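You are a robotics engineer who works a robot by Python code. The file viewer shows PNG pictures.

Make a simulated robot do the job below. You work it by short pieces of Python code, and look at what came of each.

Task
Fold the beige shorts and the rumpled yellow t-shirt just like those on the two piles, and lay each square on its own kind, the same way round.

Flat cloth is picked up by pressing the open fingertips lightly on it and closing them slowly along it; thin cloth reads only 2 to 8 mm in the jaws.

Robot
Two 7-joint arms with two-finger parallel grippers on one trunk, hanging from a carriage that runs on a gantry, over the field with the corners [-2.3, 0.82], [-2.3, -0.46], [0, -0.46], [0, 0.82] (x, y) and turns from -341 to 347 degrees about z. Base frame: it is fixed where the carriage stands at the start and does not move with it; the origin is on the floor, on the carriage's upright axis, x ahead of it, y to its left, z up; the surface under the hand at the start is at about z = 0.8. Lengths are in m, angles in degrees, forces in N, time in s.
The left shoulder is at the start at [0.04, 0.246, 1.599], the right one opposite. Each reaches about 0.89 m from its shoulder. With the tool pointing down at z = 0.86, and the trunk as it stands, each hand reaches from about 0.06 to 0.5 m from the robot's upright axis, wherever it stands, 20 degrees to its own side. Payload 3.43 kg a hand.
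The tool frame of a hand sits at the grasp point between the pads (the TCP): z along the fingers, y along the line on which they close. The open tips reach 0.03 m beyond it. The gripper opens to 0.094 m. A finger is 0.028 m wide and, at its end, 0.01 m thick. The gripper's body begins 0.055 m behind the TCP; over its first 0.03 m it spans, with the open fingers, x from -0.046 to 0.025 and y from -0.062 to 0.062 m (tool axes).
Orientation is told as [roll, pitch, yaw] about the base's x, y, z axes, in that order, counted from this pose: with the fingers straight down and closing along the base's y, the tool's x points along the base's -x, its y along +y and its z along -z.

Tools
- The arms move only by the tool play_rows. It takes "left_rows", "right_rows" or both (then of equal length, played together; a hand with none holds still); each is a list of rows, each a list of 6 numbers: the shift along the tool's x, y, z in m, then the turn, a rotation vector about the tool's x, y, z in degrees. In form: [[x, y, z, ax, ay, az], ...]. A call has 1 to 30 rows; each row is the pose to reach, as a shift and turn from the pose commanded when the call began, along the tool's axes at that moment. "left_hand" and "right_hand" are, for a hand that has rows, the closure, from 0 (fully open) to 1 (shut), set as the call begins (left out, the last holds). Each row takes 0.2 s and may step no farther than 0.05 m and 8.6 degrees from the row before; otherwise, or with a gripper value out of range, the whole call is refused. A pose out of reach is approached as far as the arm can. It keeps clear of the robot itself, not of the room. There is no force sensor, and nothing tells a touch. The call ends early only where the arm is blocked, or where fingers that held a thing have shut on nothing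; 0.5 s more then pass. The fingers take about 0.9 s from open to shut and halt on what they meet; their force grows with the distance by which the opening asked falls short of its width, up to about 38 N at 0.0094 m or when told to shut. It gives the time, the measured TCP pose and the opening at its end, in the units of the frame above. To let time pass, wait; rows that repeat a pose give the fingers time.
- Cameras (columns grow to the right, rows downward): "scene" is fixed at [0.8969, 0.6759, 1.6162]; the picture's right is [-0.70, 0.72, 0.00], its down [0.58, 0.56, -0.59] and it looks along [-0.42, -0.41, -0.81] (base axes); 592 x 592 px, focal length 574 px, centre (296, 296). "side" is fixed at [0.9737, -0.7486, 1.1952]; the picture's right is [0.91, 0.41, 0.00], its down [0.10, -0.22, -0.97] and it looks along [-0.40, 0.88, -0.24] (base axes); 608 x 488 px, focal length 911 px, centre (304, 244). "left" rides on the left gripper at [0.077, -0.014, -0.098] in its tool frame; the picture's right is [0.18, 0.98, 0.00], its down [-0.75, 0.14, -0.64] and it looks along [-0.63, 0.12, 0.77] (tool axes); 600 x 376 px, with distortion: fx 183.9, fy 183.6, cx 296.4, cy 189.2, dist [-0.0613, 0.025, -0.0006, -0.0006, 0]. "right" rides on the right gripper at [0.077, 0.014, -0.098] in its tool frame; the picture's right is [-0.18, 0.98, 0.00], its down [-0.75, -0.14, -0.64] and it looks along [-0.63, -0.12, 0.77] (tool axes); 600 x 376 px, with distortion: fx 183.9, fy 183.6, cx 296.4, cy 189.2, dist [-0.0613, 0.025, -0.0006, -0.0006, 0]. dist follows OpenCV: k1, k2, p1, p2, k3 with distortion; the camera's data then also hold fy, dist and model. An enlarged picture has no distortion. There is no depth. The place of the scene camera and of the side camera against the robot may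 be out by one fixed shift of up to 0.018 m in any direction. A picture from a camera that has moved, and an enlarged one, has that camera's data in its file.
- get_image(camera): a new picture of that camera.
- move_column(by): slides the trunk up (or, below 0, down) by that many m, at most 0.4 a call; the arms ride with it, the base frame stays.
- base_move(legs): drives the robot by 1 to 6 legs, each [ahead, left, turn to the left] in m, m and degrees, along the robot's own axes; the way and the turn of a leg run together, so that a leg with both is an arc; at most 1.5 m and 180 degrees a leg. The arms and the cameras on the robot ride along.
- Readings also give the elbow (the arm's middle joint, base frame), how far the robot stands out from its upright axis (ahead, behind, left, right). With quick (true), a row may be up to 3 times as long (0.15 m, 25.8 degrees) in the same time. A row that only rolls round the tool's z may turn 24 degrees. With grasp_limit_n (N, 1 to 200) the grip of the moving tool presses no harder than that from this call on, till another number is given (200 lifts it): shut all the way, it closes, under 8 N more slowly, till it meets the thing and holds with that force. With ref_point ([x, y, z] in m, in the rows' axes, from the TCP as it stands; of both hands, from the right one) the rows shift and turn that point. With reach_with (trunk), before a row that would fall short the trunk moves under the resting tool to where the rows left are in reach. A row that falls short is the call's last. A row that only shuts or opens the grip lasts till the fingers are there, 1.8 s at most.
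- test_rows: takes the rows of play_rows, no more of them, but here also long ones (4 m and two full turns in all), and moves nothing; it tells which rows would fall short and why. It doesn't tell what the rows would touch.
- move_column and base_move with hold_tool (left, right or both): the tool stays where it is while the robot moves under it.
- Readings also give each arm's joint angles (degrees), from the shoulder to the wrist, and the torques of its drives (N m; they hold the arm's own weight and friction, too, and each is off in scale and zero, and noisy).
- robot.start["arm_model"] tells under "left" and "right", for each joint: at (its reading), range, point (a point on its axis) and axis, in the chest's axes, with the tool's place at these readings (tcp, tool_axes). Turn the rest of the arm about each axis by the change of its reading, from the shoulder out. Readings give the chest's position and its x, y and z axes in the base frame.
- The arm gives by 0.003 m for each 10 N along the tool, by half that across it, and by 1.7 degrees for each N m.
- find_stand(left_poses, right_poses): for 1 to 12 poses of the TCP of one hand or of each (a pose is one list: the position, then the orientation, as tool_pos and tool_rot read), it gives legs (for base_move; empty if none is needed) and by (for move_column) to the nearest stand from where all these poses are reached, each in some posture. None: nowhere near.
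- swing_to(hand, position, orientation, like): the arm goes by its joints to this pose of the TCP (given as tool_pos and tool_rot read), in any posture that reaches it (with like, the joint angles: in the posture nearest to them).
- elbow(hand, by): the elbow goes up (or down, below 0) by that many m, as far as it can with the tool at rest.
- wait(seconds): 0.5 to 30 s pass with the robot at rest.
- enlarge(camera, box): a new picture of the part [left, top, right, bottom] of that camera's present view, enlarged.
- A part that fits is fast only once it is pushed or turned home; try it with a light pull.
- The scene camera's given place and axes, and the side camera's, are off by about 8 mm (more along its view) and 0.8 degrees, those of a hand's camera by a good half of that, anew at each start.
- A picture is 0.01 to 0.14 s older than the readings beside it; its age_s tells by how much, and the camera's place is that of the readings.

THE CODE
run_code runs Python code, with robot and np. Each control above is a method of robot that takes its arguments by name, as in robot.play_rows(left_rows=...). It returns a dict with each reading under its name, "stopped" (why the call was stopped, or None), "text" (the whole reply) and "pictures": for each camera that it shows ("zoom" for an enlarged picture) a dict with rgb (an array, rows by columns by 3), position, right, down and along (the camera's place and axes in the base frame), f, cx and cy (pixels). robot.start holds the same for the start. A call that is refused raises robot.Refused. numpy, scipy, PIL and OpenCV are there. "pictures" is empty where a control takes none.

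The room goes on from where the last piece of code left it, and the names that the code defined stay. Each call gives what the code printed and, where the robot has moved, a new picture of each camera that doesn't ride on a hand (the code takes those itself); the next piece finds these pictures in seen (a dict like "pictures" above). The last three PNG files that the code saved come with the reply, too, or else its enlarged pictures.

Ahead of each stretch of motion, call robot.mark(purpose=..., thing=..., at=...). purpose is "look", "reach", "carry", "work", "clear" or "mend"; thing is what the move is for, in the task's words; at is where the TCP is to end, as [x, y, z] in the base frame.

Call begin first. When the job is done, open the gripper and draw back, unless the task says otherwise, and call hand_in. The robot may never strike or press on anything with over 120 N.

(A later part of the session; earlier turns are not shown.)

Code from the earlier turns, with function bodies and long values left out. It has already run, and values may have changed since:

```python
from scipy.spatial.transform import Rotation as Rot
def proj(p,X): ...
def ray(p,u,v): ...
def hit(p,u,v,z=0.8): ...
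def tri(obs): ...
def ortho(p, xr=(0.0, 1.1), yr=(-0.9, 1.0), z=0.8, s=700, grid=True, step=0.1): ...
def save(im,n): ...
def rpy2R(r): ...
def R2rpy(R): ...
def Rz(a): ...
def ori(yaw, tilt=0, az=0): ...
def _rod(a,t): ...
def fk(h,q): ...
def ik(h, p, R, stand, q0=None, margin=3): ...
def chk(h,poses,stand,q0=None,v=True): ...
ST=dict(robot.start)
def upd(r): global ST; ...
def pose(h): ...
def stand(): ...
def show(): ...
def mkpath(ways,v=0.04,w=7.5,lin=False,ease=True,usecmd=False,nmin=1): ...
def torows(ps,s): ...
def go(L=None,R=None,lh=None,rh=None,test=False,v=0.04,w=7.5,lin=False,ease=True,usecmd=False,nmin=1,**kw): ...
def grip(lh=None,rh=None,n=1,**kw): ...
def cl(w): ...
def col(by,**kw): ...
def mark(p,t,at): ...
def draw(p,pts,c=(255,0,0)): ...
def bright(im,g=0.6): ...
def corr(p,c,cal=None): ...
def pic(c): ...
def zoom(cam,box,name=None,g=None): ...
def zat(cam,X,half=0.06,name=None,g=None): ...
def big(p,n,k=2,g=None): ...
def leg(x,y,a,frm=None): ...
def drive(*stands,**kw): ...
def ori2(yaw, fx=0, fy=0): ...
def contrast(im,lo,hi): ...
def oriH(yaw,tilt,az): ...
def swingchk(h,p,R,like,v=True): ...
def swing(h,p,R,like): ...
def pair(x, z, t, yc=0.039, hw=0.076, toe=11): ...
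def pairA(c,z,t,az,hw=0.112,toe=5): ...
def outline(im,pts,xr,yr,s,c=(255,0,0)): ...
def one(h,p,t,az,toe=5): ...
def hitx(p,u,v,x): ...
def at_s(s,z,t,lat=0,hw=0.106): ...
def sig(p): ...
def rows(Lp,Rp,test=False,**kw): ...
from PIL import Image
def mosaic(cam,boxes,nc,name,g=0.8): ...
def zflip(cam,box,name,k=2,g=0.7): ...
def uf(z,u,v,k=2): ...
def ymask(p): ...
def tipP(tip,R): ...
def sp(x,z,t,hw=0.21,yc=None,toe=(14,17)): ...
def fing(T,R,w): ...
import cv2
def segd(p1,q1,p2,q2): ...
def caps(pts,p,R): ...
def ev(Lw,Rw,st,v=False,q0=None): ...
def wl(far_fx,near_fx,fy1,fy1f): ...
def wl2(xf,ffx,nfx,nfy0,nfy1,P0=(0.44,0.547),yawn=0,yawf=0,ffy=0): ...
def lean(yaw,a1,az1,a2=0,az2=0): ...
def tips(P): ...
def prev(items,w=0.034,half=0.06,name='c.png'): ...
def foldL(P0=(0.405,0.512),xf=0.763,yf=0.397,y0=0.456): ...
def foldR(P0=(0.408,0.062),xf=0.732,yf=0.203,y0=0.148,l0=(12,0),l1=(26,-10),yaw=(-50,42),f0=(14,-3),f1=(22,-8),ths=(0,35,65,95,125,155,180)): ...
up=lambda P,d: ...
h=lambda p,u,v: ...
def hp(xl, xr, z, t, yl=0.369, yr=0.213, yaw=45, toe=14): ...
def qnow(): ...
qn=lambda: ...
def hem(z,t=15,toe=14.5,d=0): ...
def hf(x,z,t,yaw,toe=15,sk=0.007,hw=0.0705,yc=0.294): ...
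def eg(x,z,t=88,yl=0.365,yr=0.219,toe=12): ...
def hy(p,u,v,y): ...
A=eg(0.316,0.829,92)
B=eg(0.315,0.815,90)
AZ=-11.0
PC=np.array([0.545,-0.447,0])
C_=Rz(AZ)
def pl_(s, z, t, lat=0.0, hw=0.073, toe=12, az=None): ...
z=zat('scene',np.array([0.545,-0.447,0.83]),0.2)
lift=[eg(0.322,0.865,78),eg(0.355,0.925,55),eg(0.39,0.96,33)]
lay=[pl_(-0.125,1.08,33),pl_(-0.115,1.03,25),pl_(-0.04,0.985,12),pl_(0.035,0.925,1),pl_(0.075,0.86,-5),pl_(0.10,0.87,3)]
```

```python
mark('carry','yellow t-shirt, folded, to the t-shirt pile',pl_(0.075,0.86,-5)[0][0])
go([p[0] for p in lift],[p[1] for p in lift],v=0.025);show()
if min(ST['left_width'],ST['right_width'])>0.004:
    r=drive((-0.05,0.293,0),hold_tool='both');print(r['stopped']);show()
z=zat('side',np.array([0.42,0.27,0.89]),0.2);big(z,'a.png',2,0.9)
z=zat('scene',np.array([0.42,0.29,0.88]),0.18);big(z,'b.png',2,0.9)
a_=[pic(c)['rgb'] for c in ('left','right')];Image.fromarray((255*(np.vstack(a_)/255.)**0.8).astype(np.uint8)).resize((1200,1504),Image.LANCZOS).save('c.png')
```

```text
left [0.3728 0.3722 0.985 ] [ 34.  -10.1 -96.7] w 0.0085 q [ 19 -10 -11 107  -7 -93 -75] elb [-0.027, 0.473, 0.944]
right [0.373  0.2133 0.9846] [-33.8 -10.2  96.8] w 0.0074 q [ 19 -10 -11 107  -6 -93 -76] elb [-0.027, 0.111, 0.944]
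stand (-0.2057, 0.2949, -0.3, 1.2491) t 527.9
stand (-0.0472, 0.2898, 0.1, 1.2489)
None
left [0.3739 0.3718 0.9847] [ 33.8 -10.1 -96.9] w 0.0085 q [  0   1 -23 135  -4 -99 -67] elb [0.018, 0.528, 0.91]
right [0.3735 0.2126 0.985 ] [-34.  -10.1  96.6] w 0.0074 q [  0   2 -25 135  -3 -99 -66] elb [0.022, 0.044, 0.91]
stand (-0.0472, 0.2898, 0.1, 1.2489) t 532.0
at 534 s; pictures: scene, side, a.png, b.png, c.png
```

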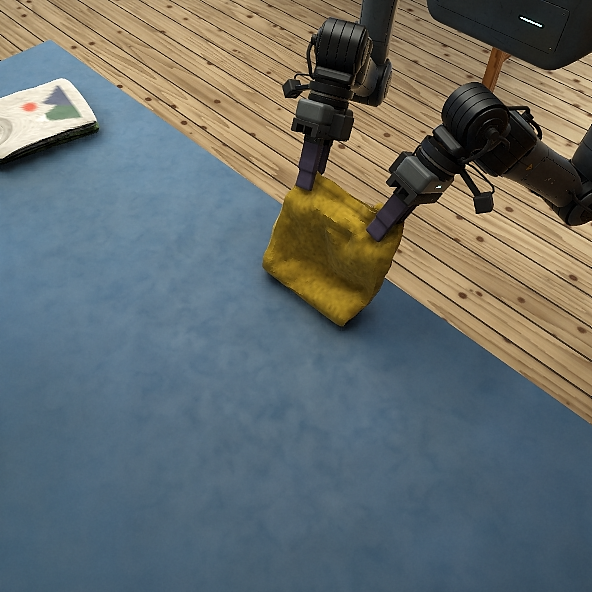

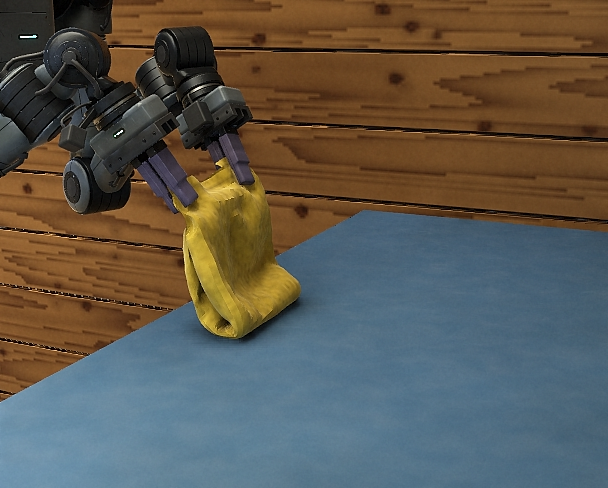

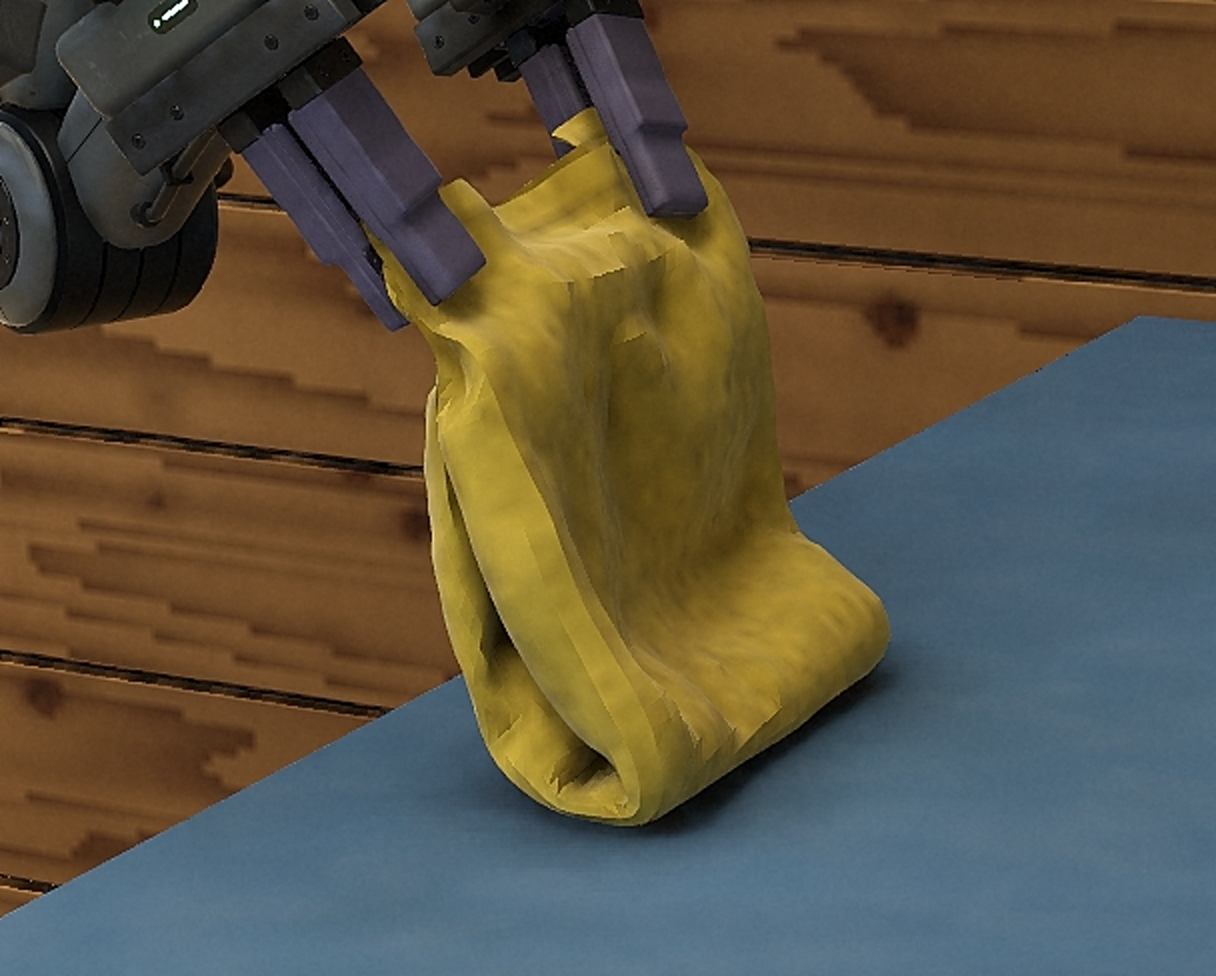

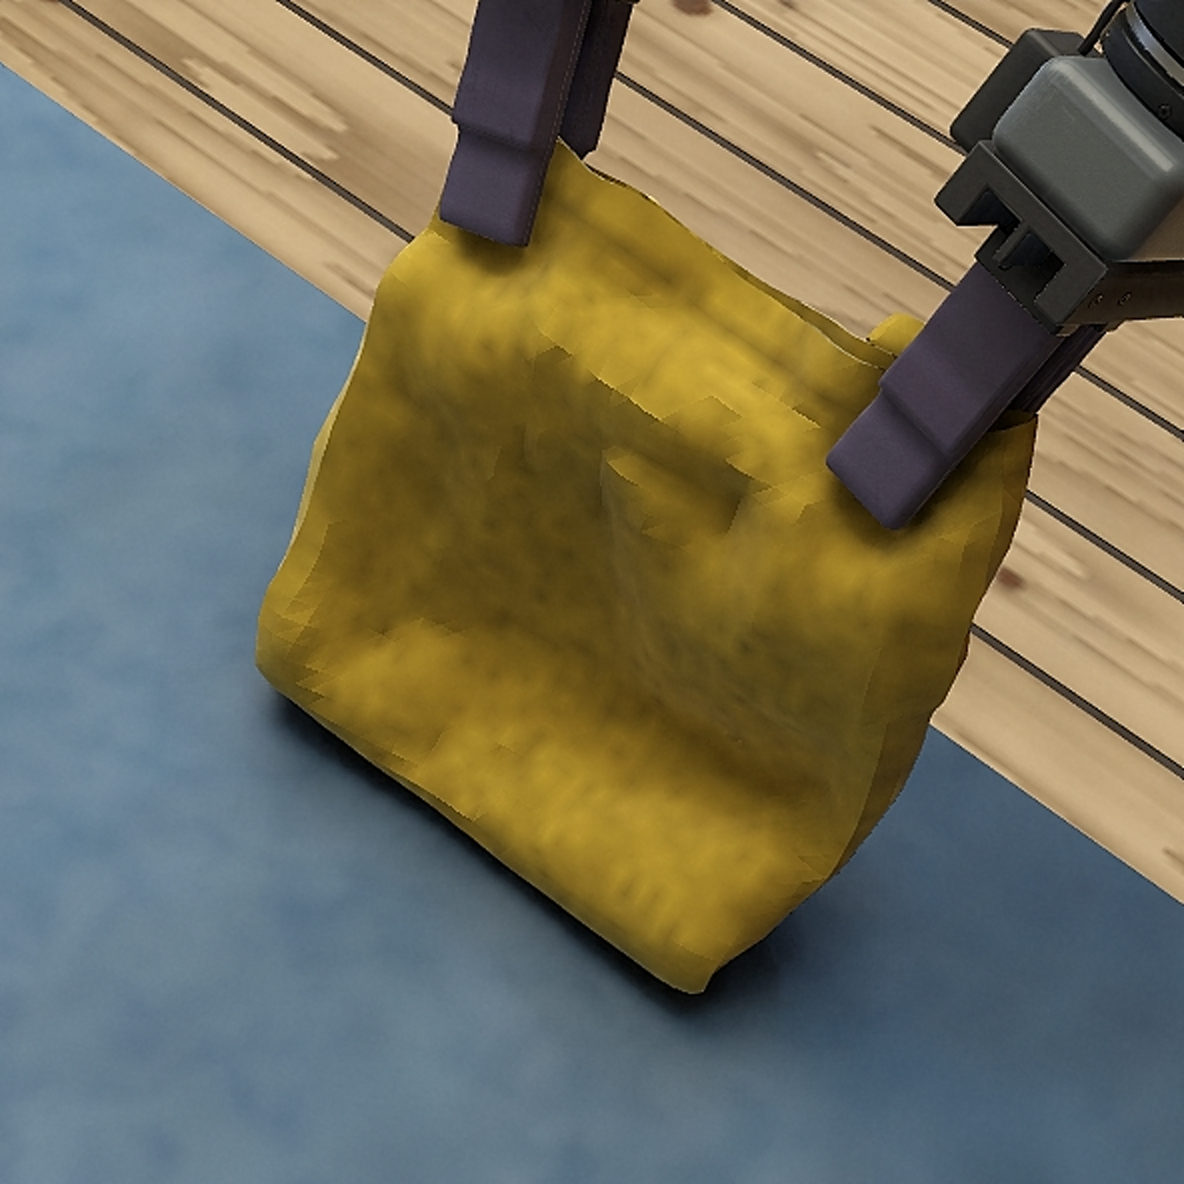

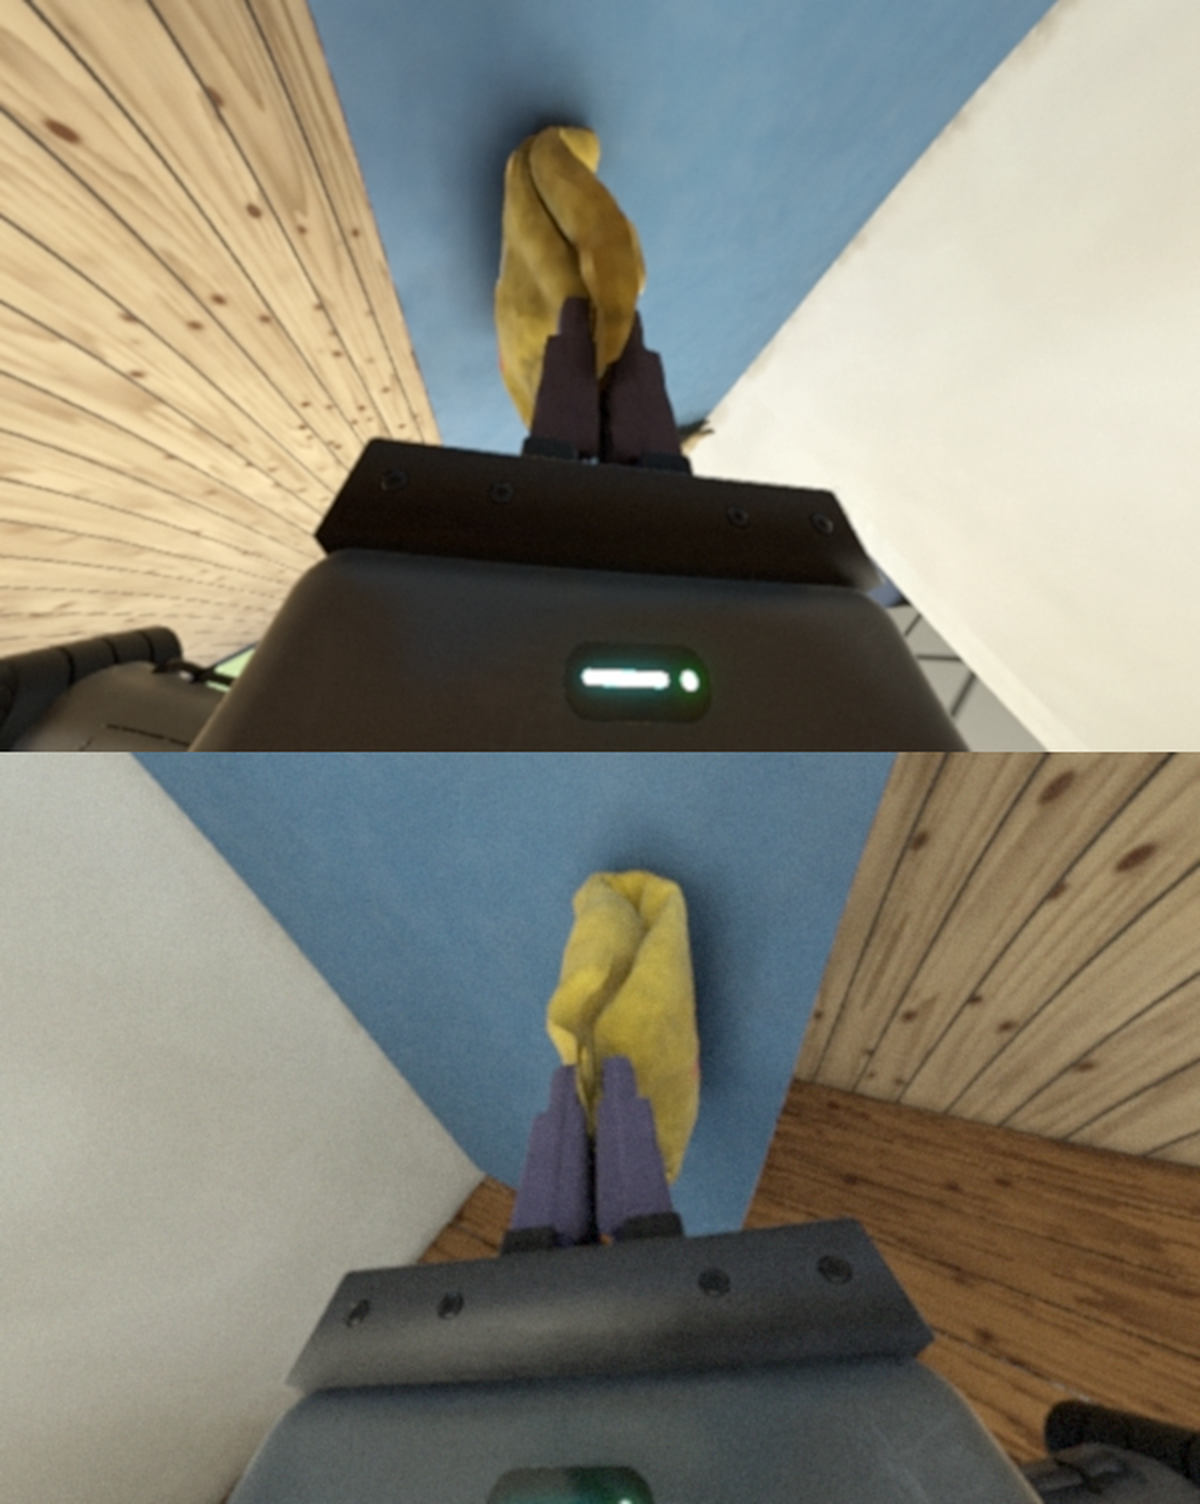

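```python
col(0.12)
z=zat('side',np.array([0.42,0.27,0.97]),0.2);big(z,'a.png',2,0.9)
r=drive((-0.004,-0.3405,AZ));print(r['stopped']);show()
z=zat('scene',np.array([0.50,-0.44,0.92]),0.24);big(z,'b.png',2,0.9)
a_=[pic(c)['rgb'] for c in ('left','right')];Image.fromarray((255*(np.vstack(a_)/255.)**0.8).astype(np.uint8)).resize((1200,1504),Image.LANCZOS).save('c.png')
toP=lambda X:np.round(C_.T@(np.array(X)-PC),4)
print(toP(tips(pose('left'))),toP(tips(pose('right'))))
```

```text
stand (-0.0097, -0.3262, -11.0, 1.3691)
None
left [ 0.4232 -0.3302  1.1045] [  33.7  -10.2 -108.1] w 0.0085 q [  0   1 -24 135  -4 -99 -67] elb [0.105, -0.106, 1.03]
right [ 0.3917 -0.4863  1.105 ] [-34.  -10.   85.4] w 0.0074 q [  0   2 -25 135  -2 -99 -66] elb [0.014, -0.582, 1.03]
stand (-0.0097, -0.3262, -11.0, 1.3691) t 543.1
[-0.1259  0.085   1.0799] [-0.1268 -0.0617  1.0805]
at 544 s; pictures: scene, side, a.png, b.png, c.png
```

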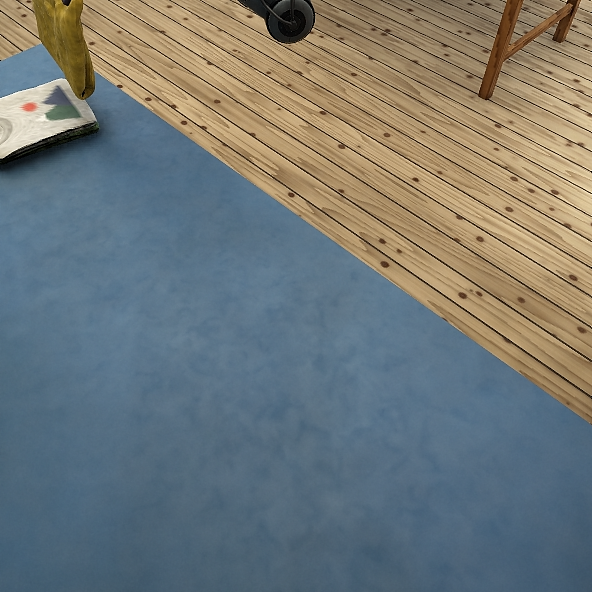

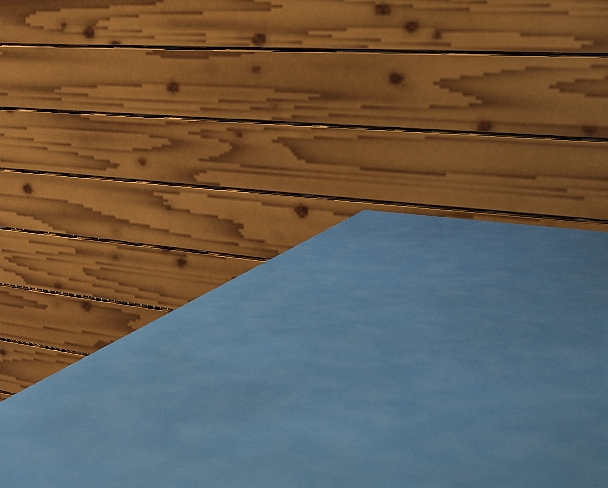

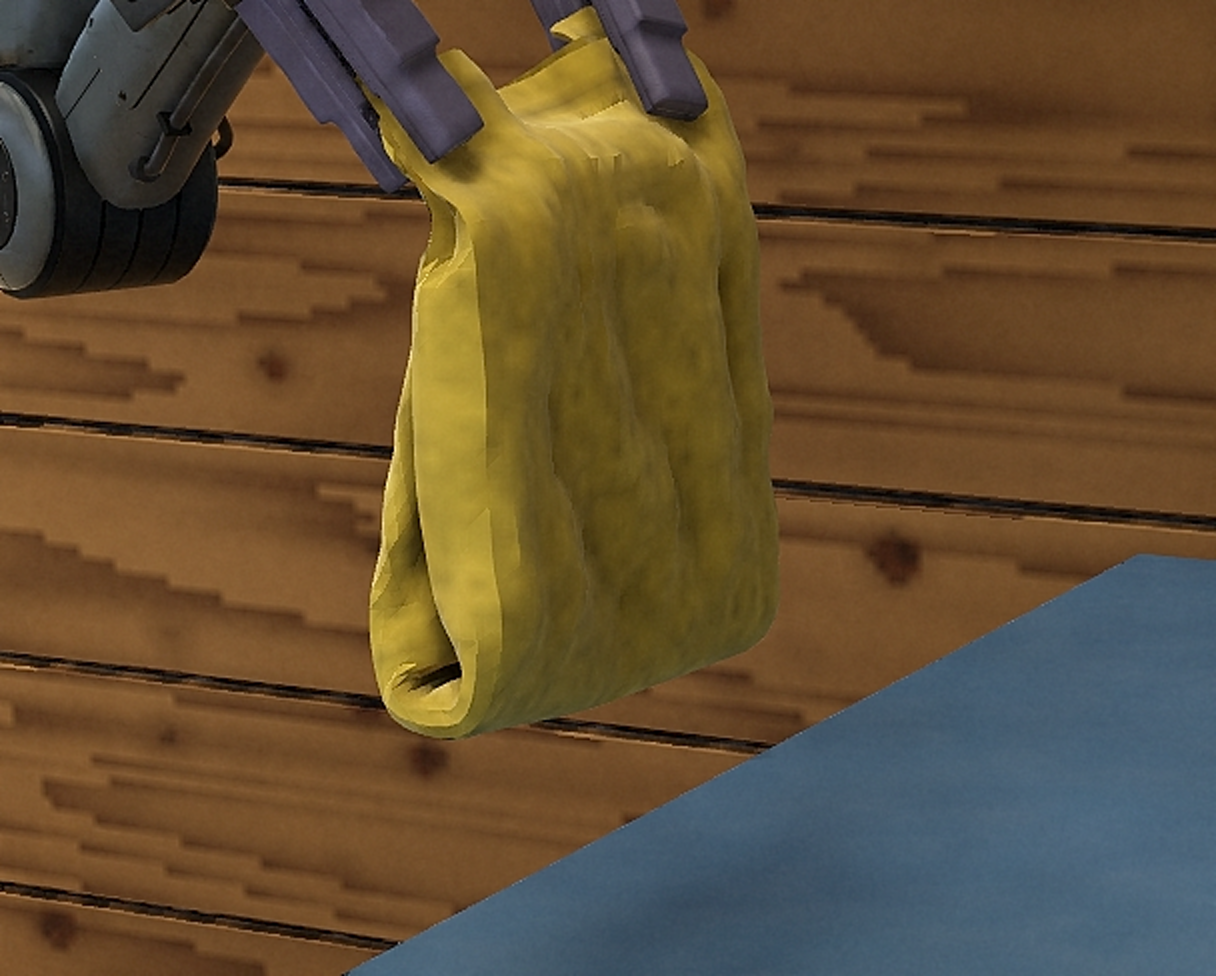

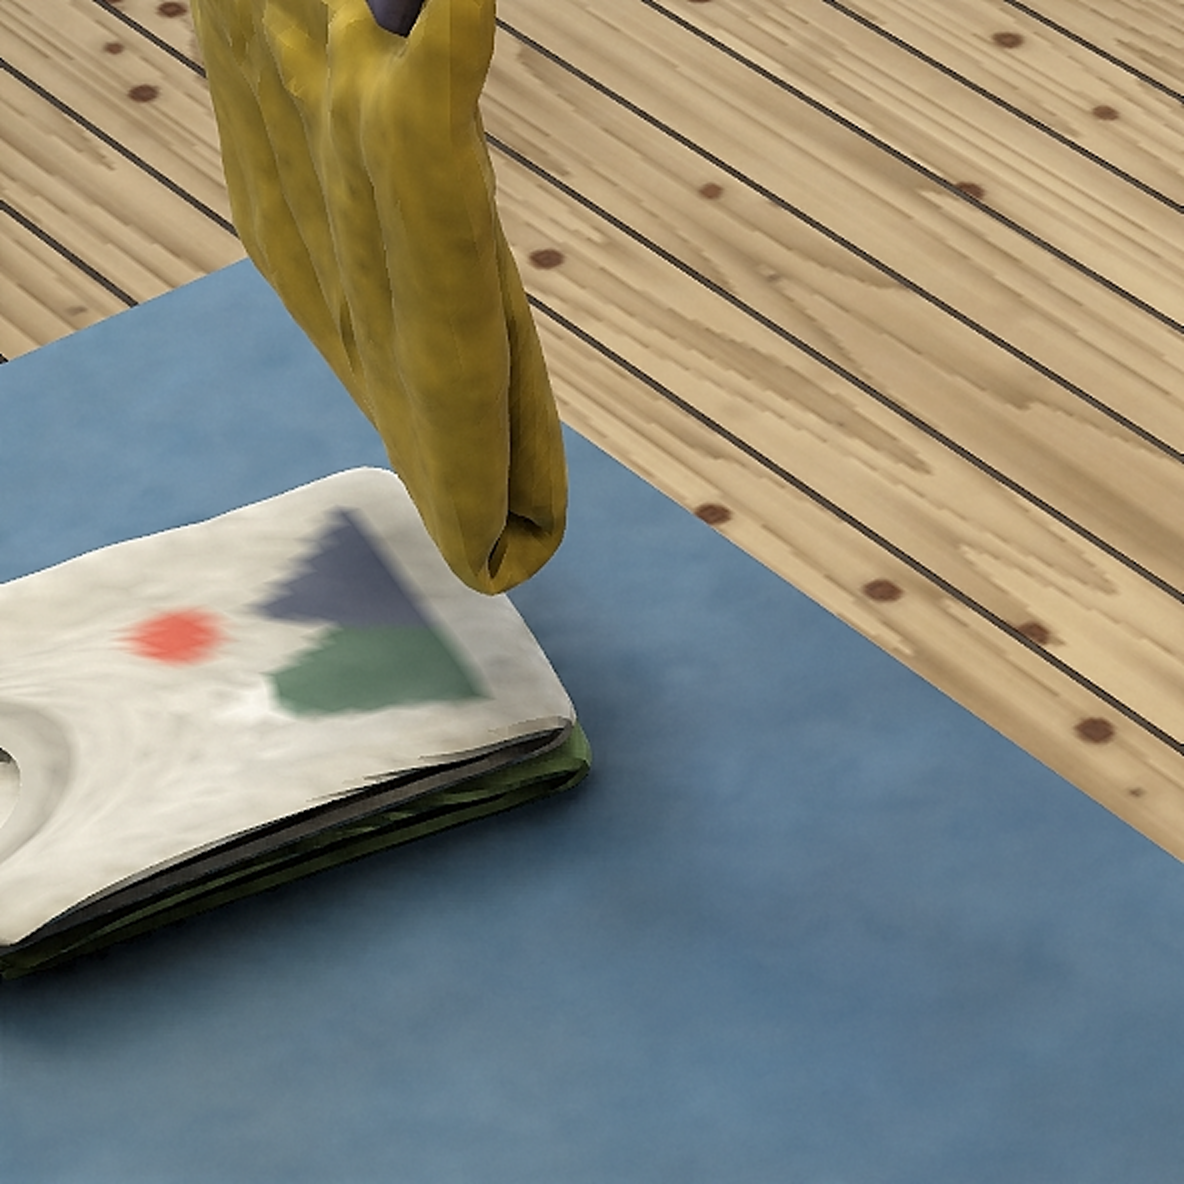

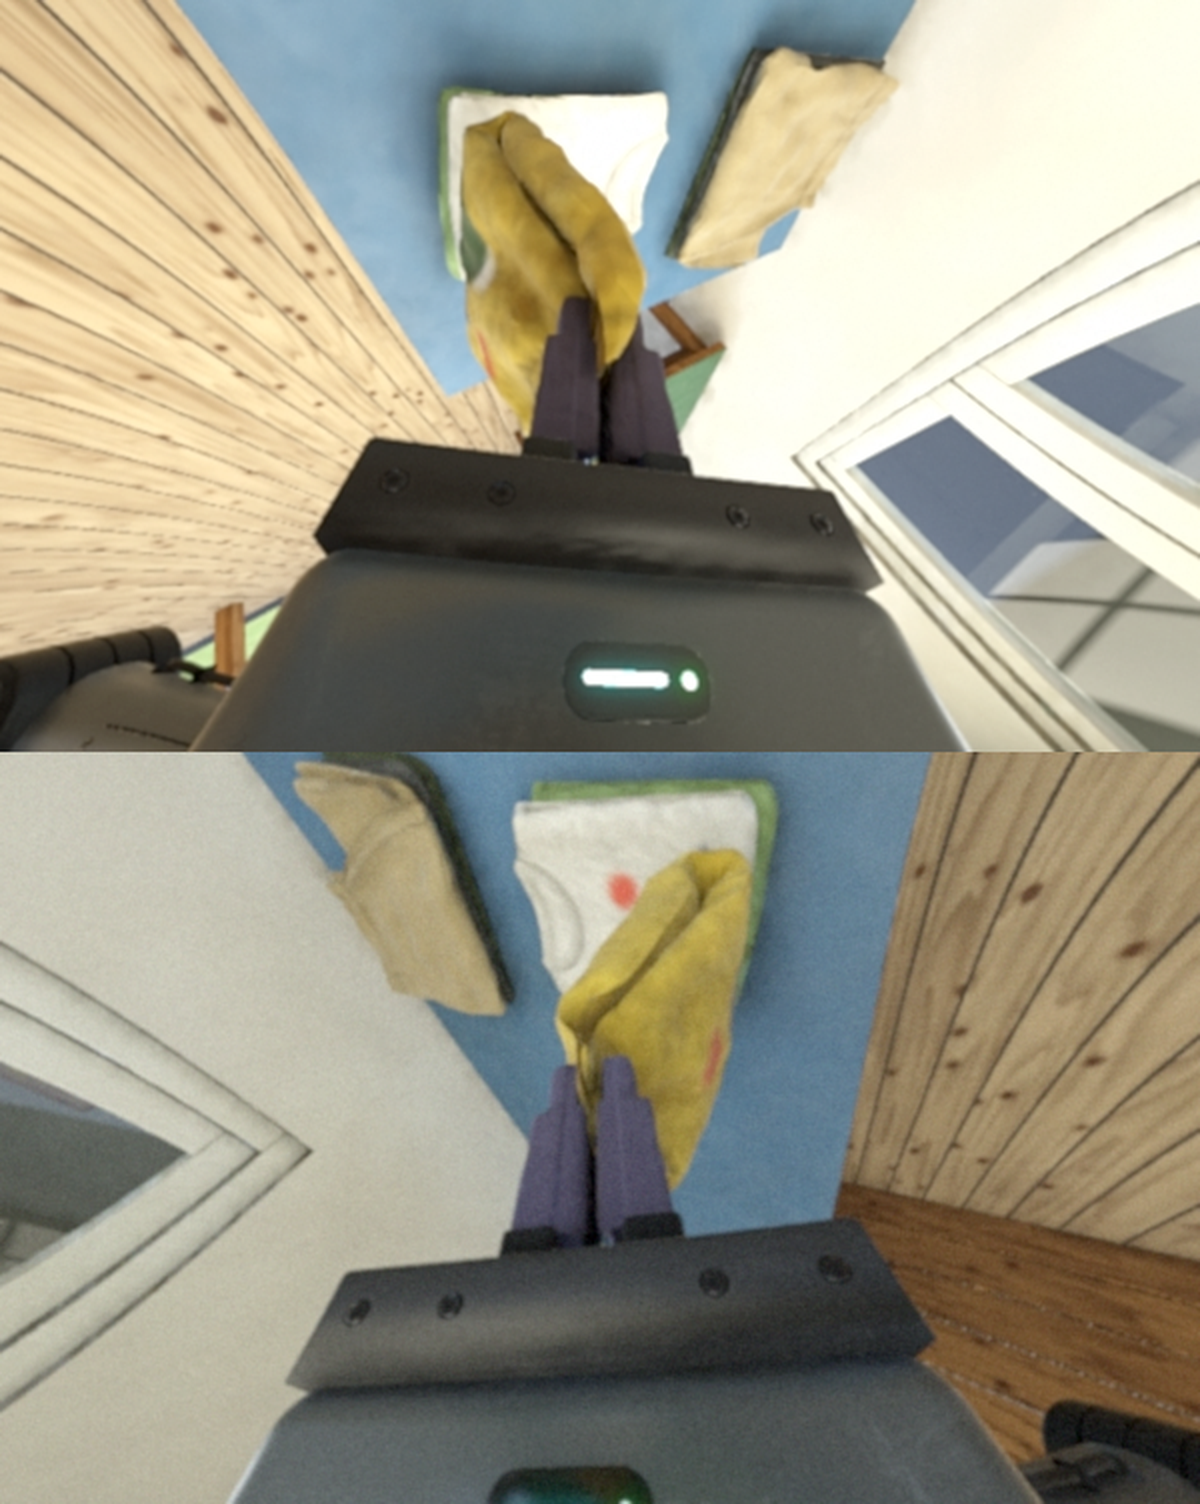

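```python
def orthoP(p,z,sr=(-0.19,0.19),lr=(-0.16,0.16),k=2500):
    S,Lq=np.meshgrid(np.arange(sr[1],sr[0],-1/k),np.arange(lr[1],lr[0],-1/k),indexing='ij')
    X=PC[None,None]+S[...,None]*C_[:,0]+Lq[...,None]*C_[:,1]+np.array([0,0,z])
    d=X-np.array(p['position']);a=d@np.array(p['along']);u=p['cx']+p['f']*(d@np.array(p['right']))/a;v=p['cy']+p['f']*(d@np.array(p['down']))/a
    im=cv2.remap(p['rgb'],u.astype(np.float32)-0.5,v.astype(np.float32)-0.5,cv2.INTER_CUBIC)
    for s in np.arange(-0.15,0.151,0.05):
        y=int((sr[1]-s)*k);cv2.line(im,(0,y),(im.shape[1],y),(120,120,120),1);cv2.putText(im,'%.2f'%s,(2,y-2),0,0.5,(255,0,0),1)
        x=int((lr[1]-s)*k);cv2.line(im,(x,0),(x,im.shape[0]),(120,120,120),1);cv2.putText(im,'%.2f'%s,(x+2,14),0,0.5,(255,0,0),1)
    return im
zl=zat('left',PC+np.array([0,0,0.83]),0.3);zr=zat('right',PC+np.array([0,0,0.83]),0.3);zc=zat('scene',np.array([0.50,-0.44,0.92]),0.24)
Image.fromarray(np.hstack([orthoP(zl,0.83),orthoP(zr,0.83)])).save('a.png')
big(zl,'b.png',2,1.0);big(zc,'c.png',2,0.9)
```

```text
at 545 s; pictures: a.png, b.png, c.png
```

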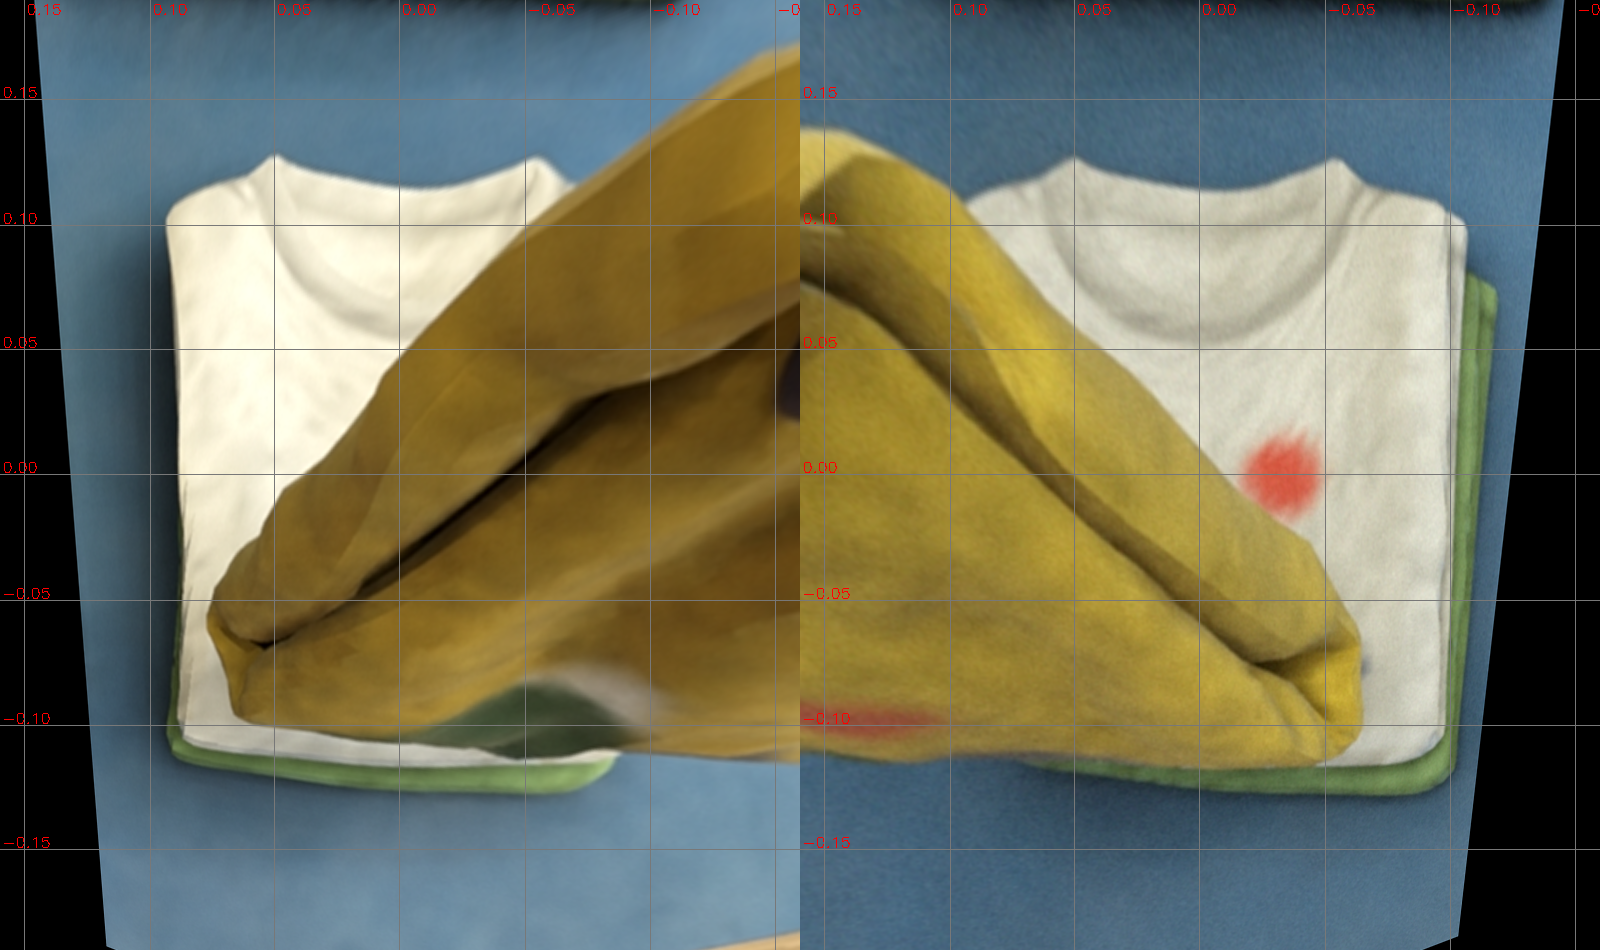

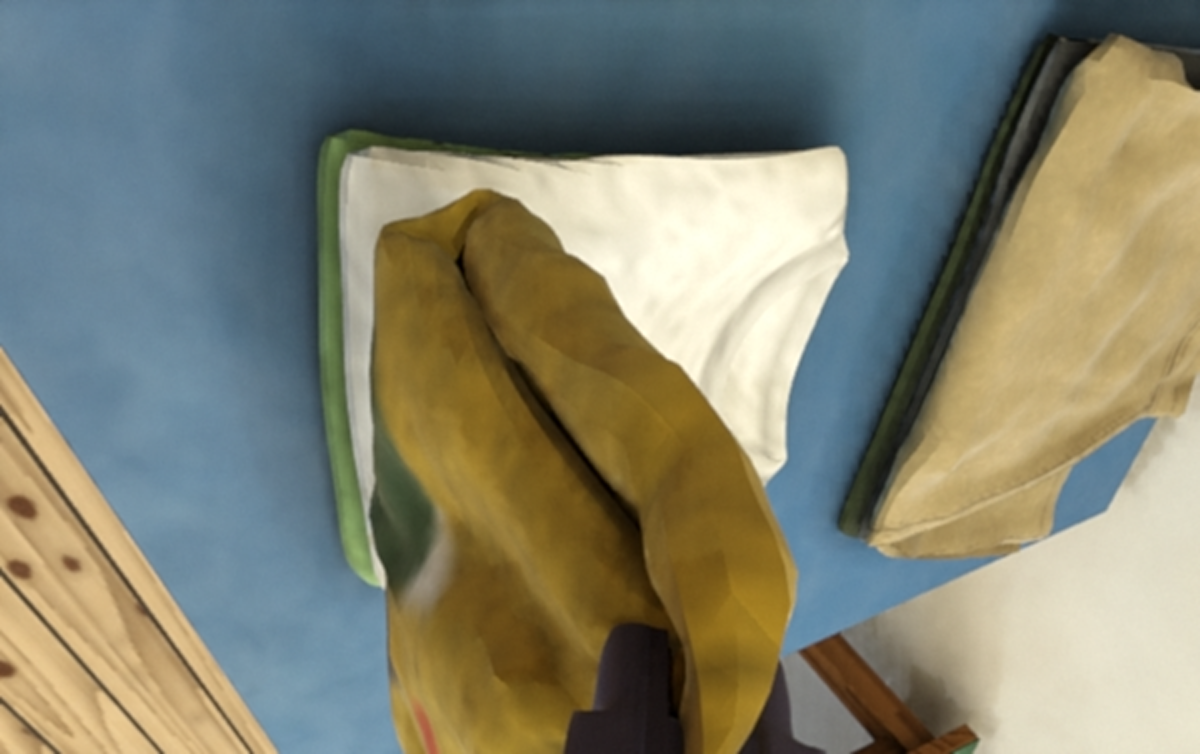

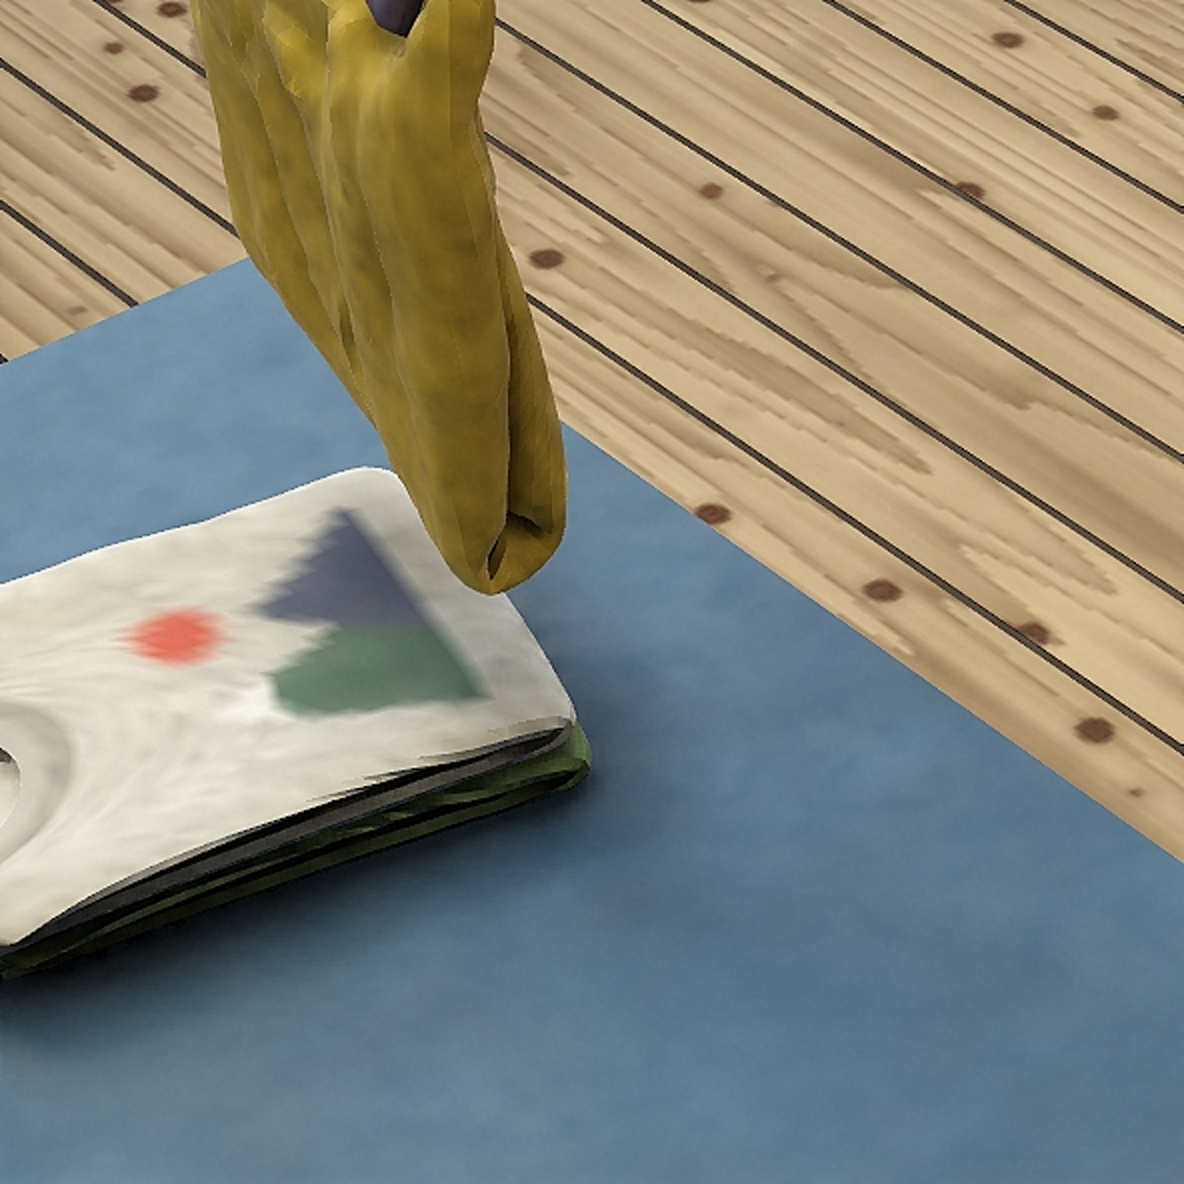

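```python
LAT=-0.006
lay=[pl_(-0.131,1.055,29,LAT),pl_(-0.124,1.034,25,LAT),pl_(-0.09,1.02,19,LAT),pl_(-0.05,1.002,13,LAT),pl_(0.02,0.945,3,LAT),pl_(0.056,0.897,-3,LAT),pl_(0.068,0.868,-5,LAT)]
r=go([p[0] for p in lay],[p[1] for p in lay],test=True,v=0.02)
if 'every row' in r['text']:
    go([p[0] for p in lay[:4]],[p[1] for p in lay[:4]],v=0.015,w=5)
show()
def look3(zz=0.845):
    global zl,zr,zc
    zl=zat('left',PC+np.array([0,0,0.84]),0.25);zr=zat('right',PC+np.array([0,0,0.84]),0.25);zc=zat('scene',np.array([0.53,-0.44,0.88]),0.2)
    Image.fromarray(np.hstack([orthoP(zl,zz),orthoP(zr,zz)])).save('a.png');big(zc,'b.png',2,0.9)
    a_=[pic(c)['rgb'] for c in ('left','right')];Image.fromarray(np.vstack(a_)).resize((1200,1504),Image.LANCZOS).save('c.png')
look3()
```

```text
18 rows; every row is in reach
left [ 0.5032 -0.3631  1.0304] [  13.3  -11.5 -103.9] w 0.0085 q [  14  -10  -17  105    8 -105  -81] elb [0.175, -0.1791, 1.054]
right [ 0.473  -0.5196  1.0306] [-13.2 -11.8  81.8] w 0.0074 q [  13  -10  -11  107    7 -107  -86] elb [0.1, -0.532, 1.052]
stand (-0.0097, -0.3265, -11.0, 1.3691) t 549.1
at 549 s; pictures: scene, side, a.png, b.png, c.png
```

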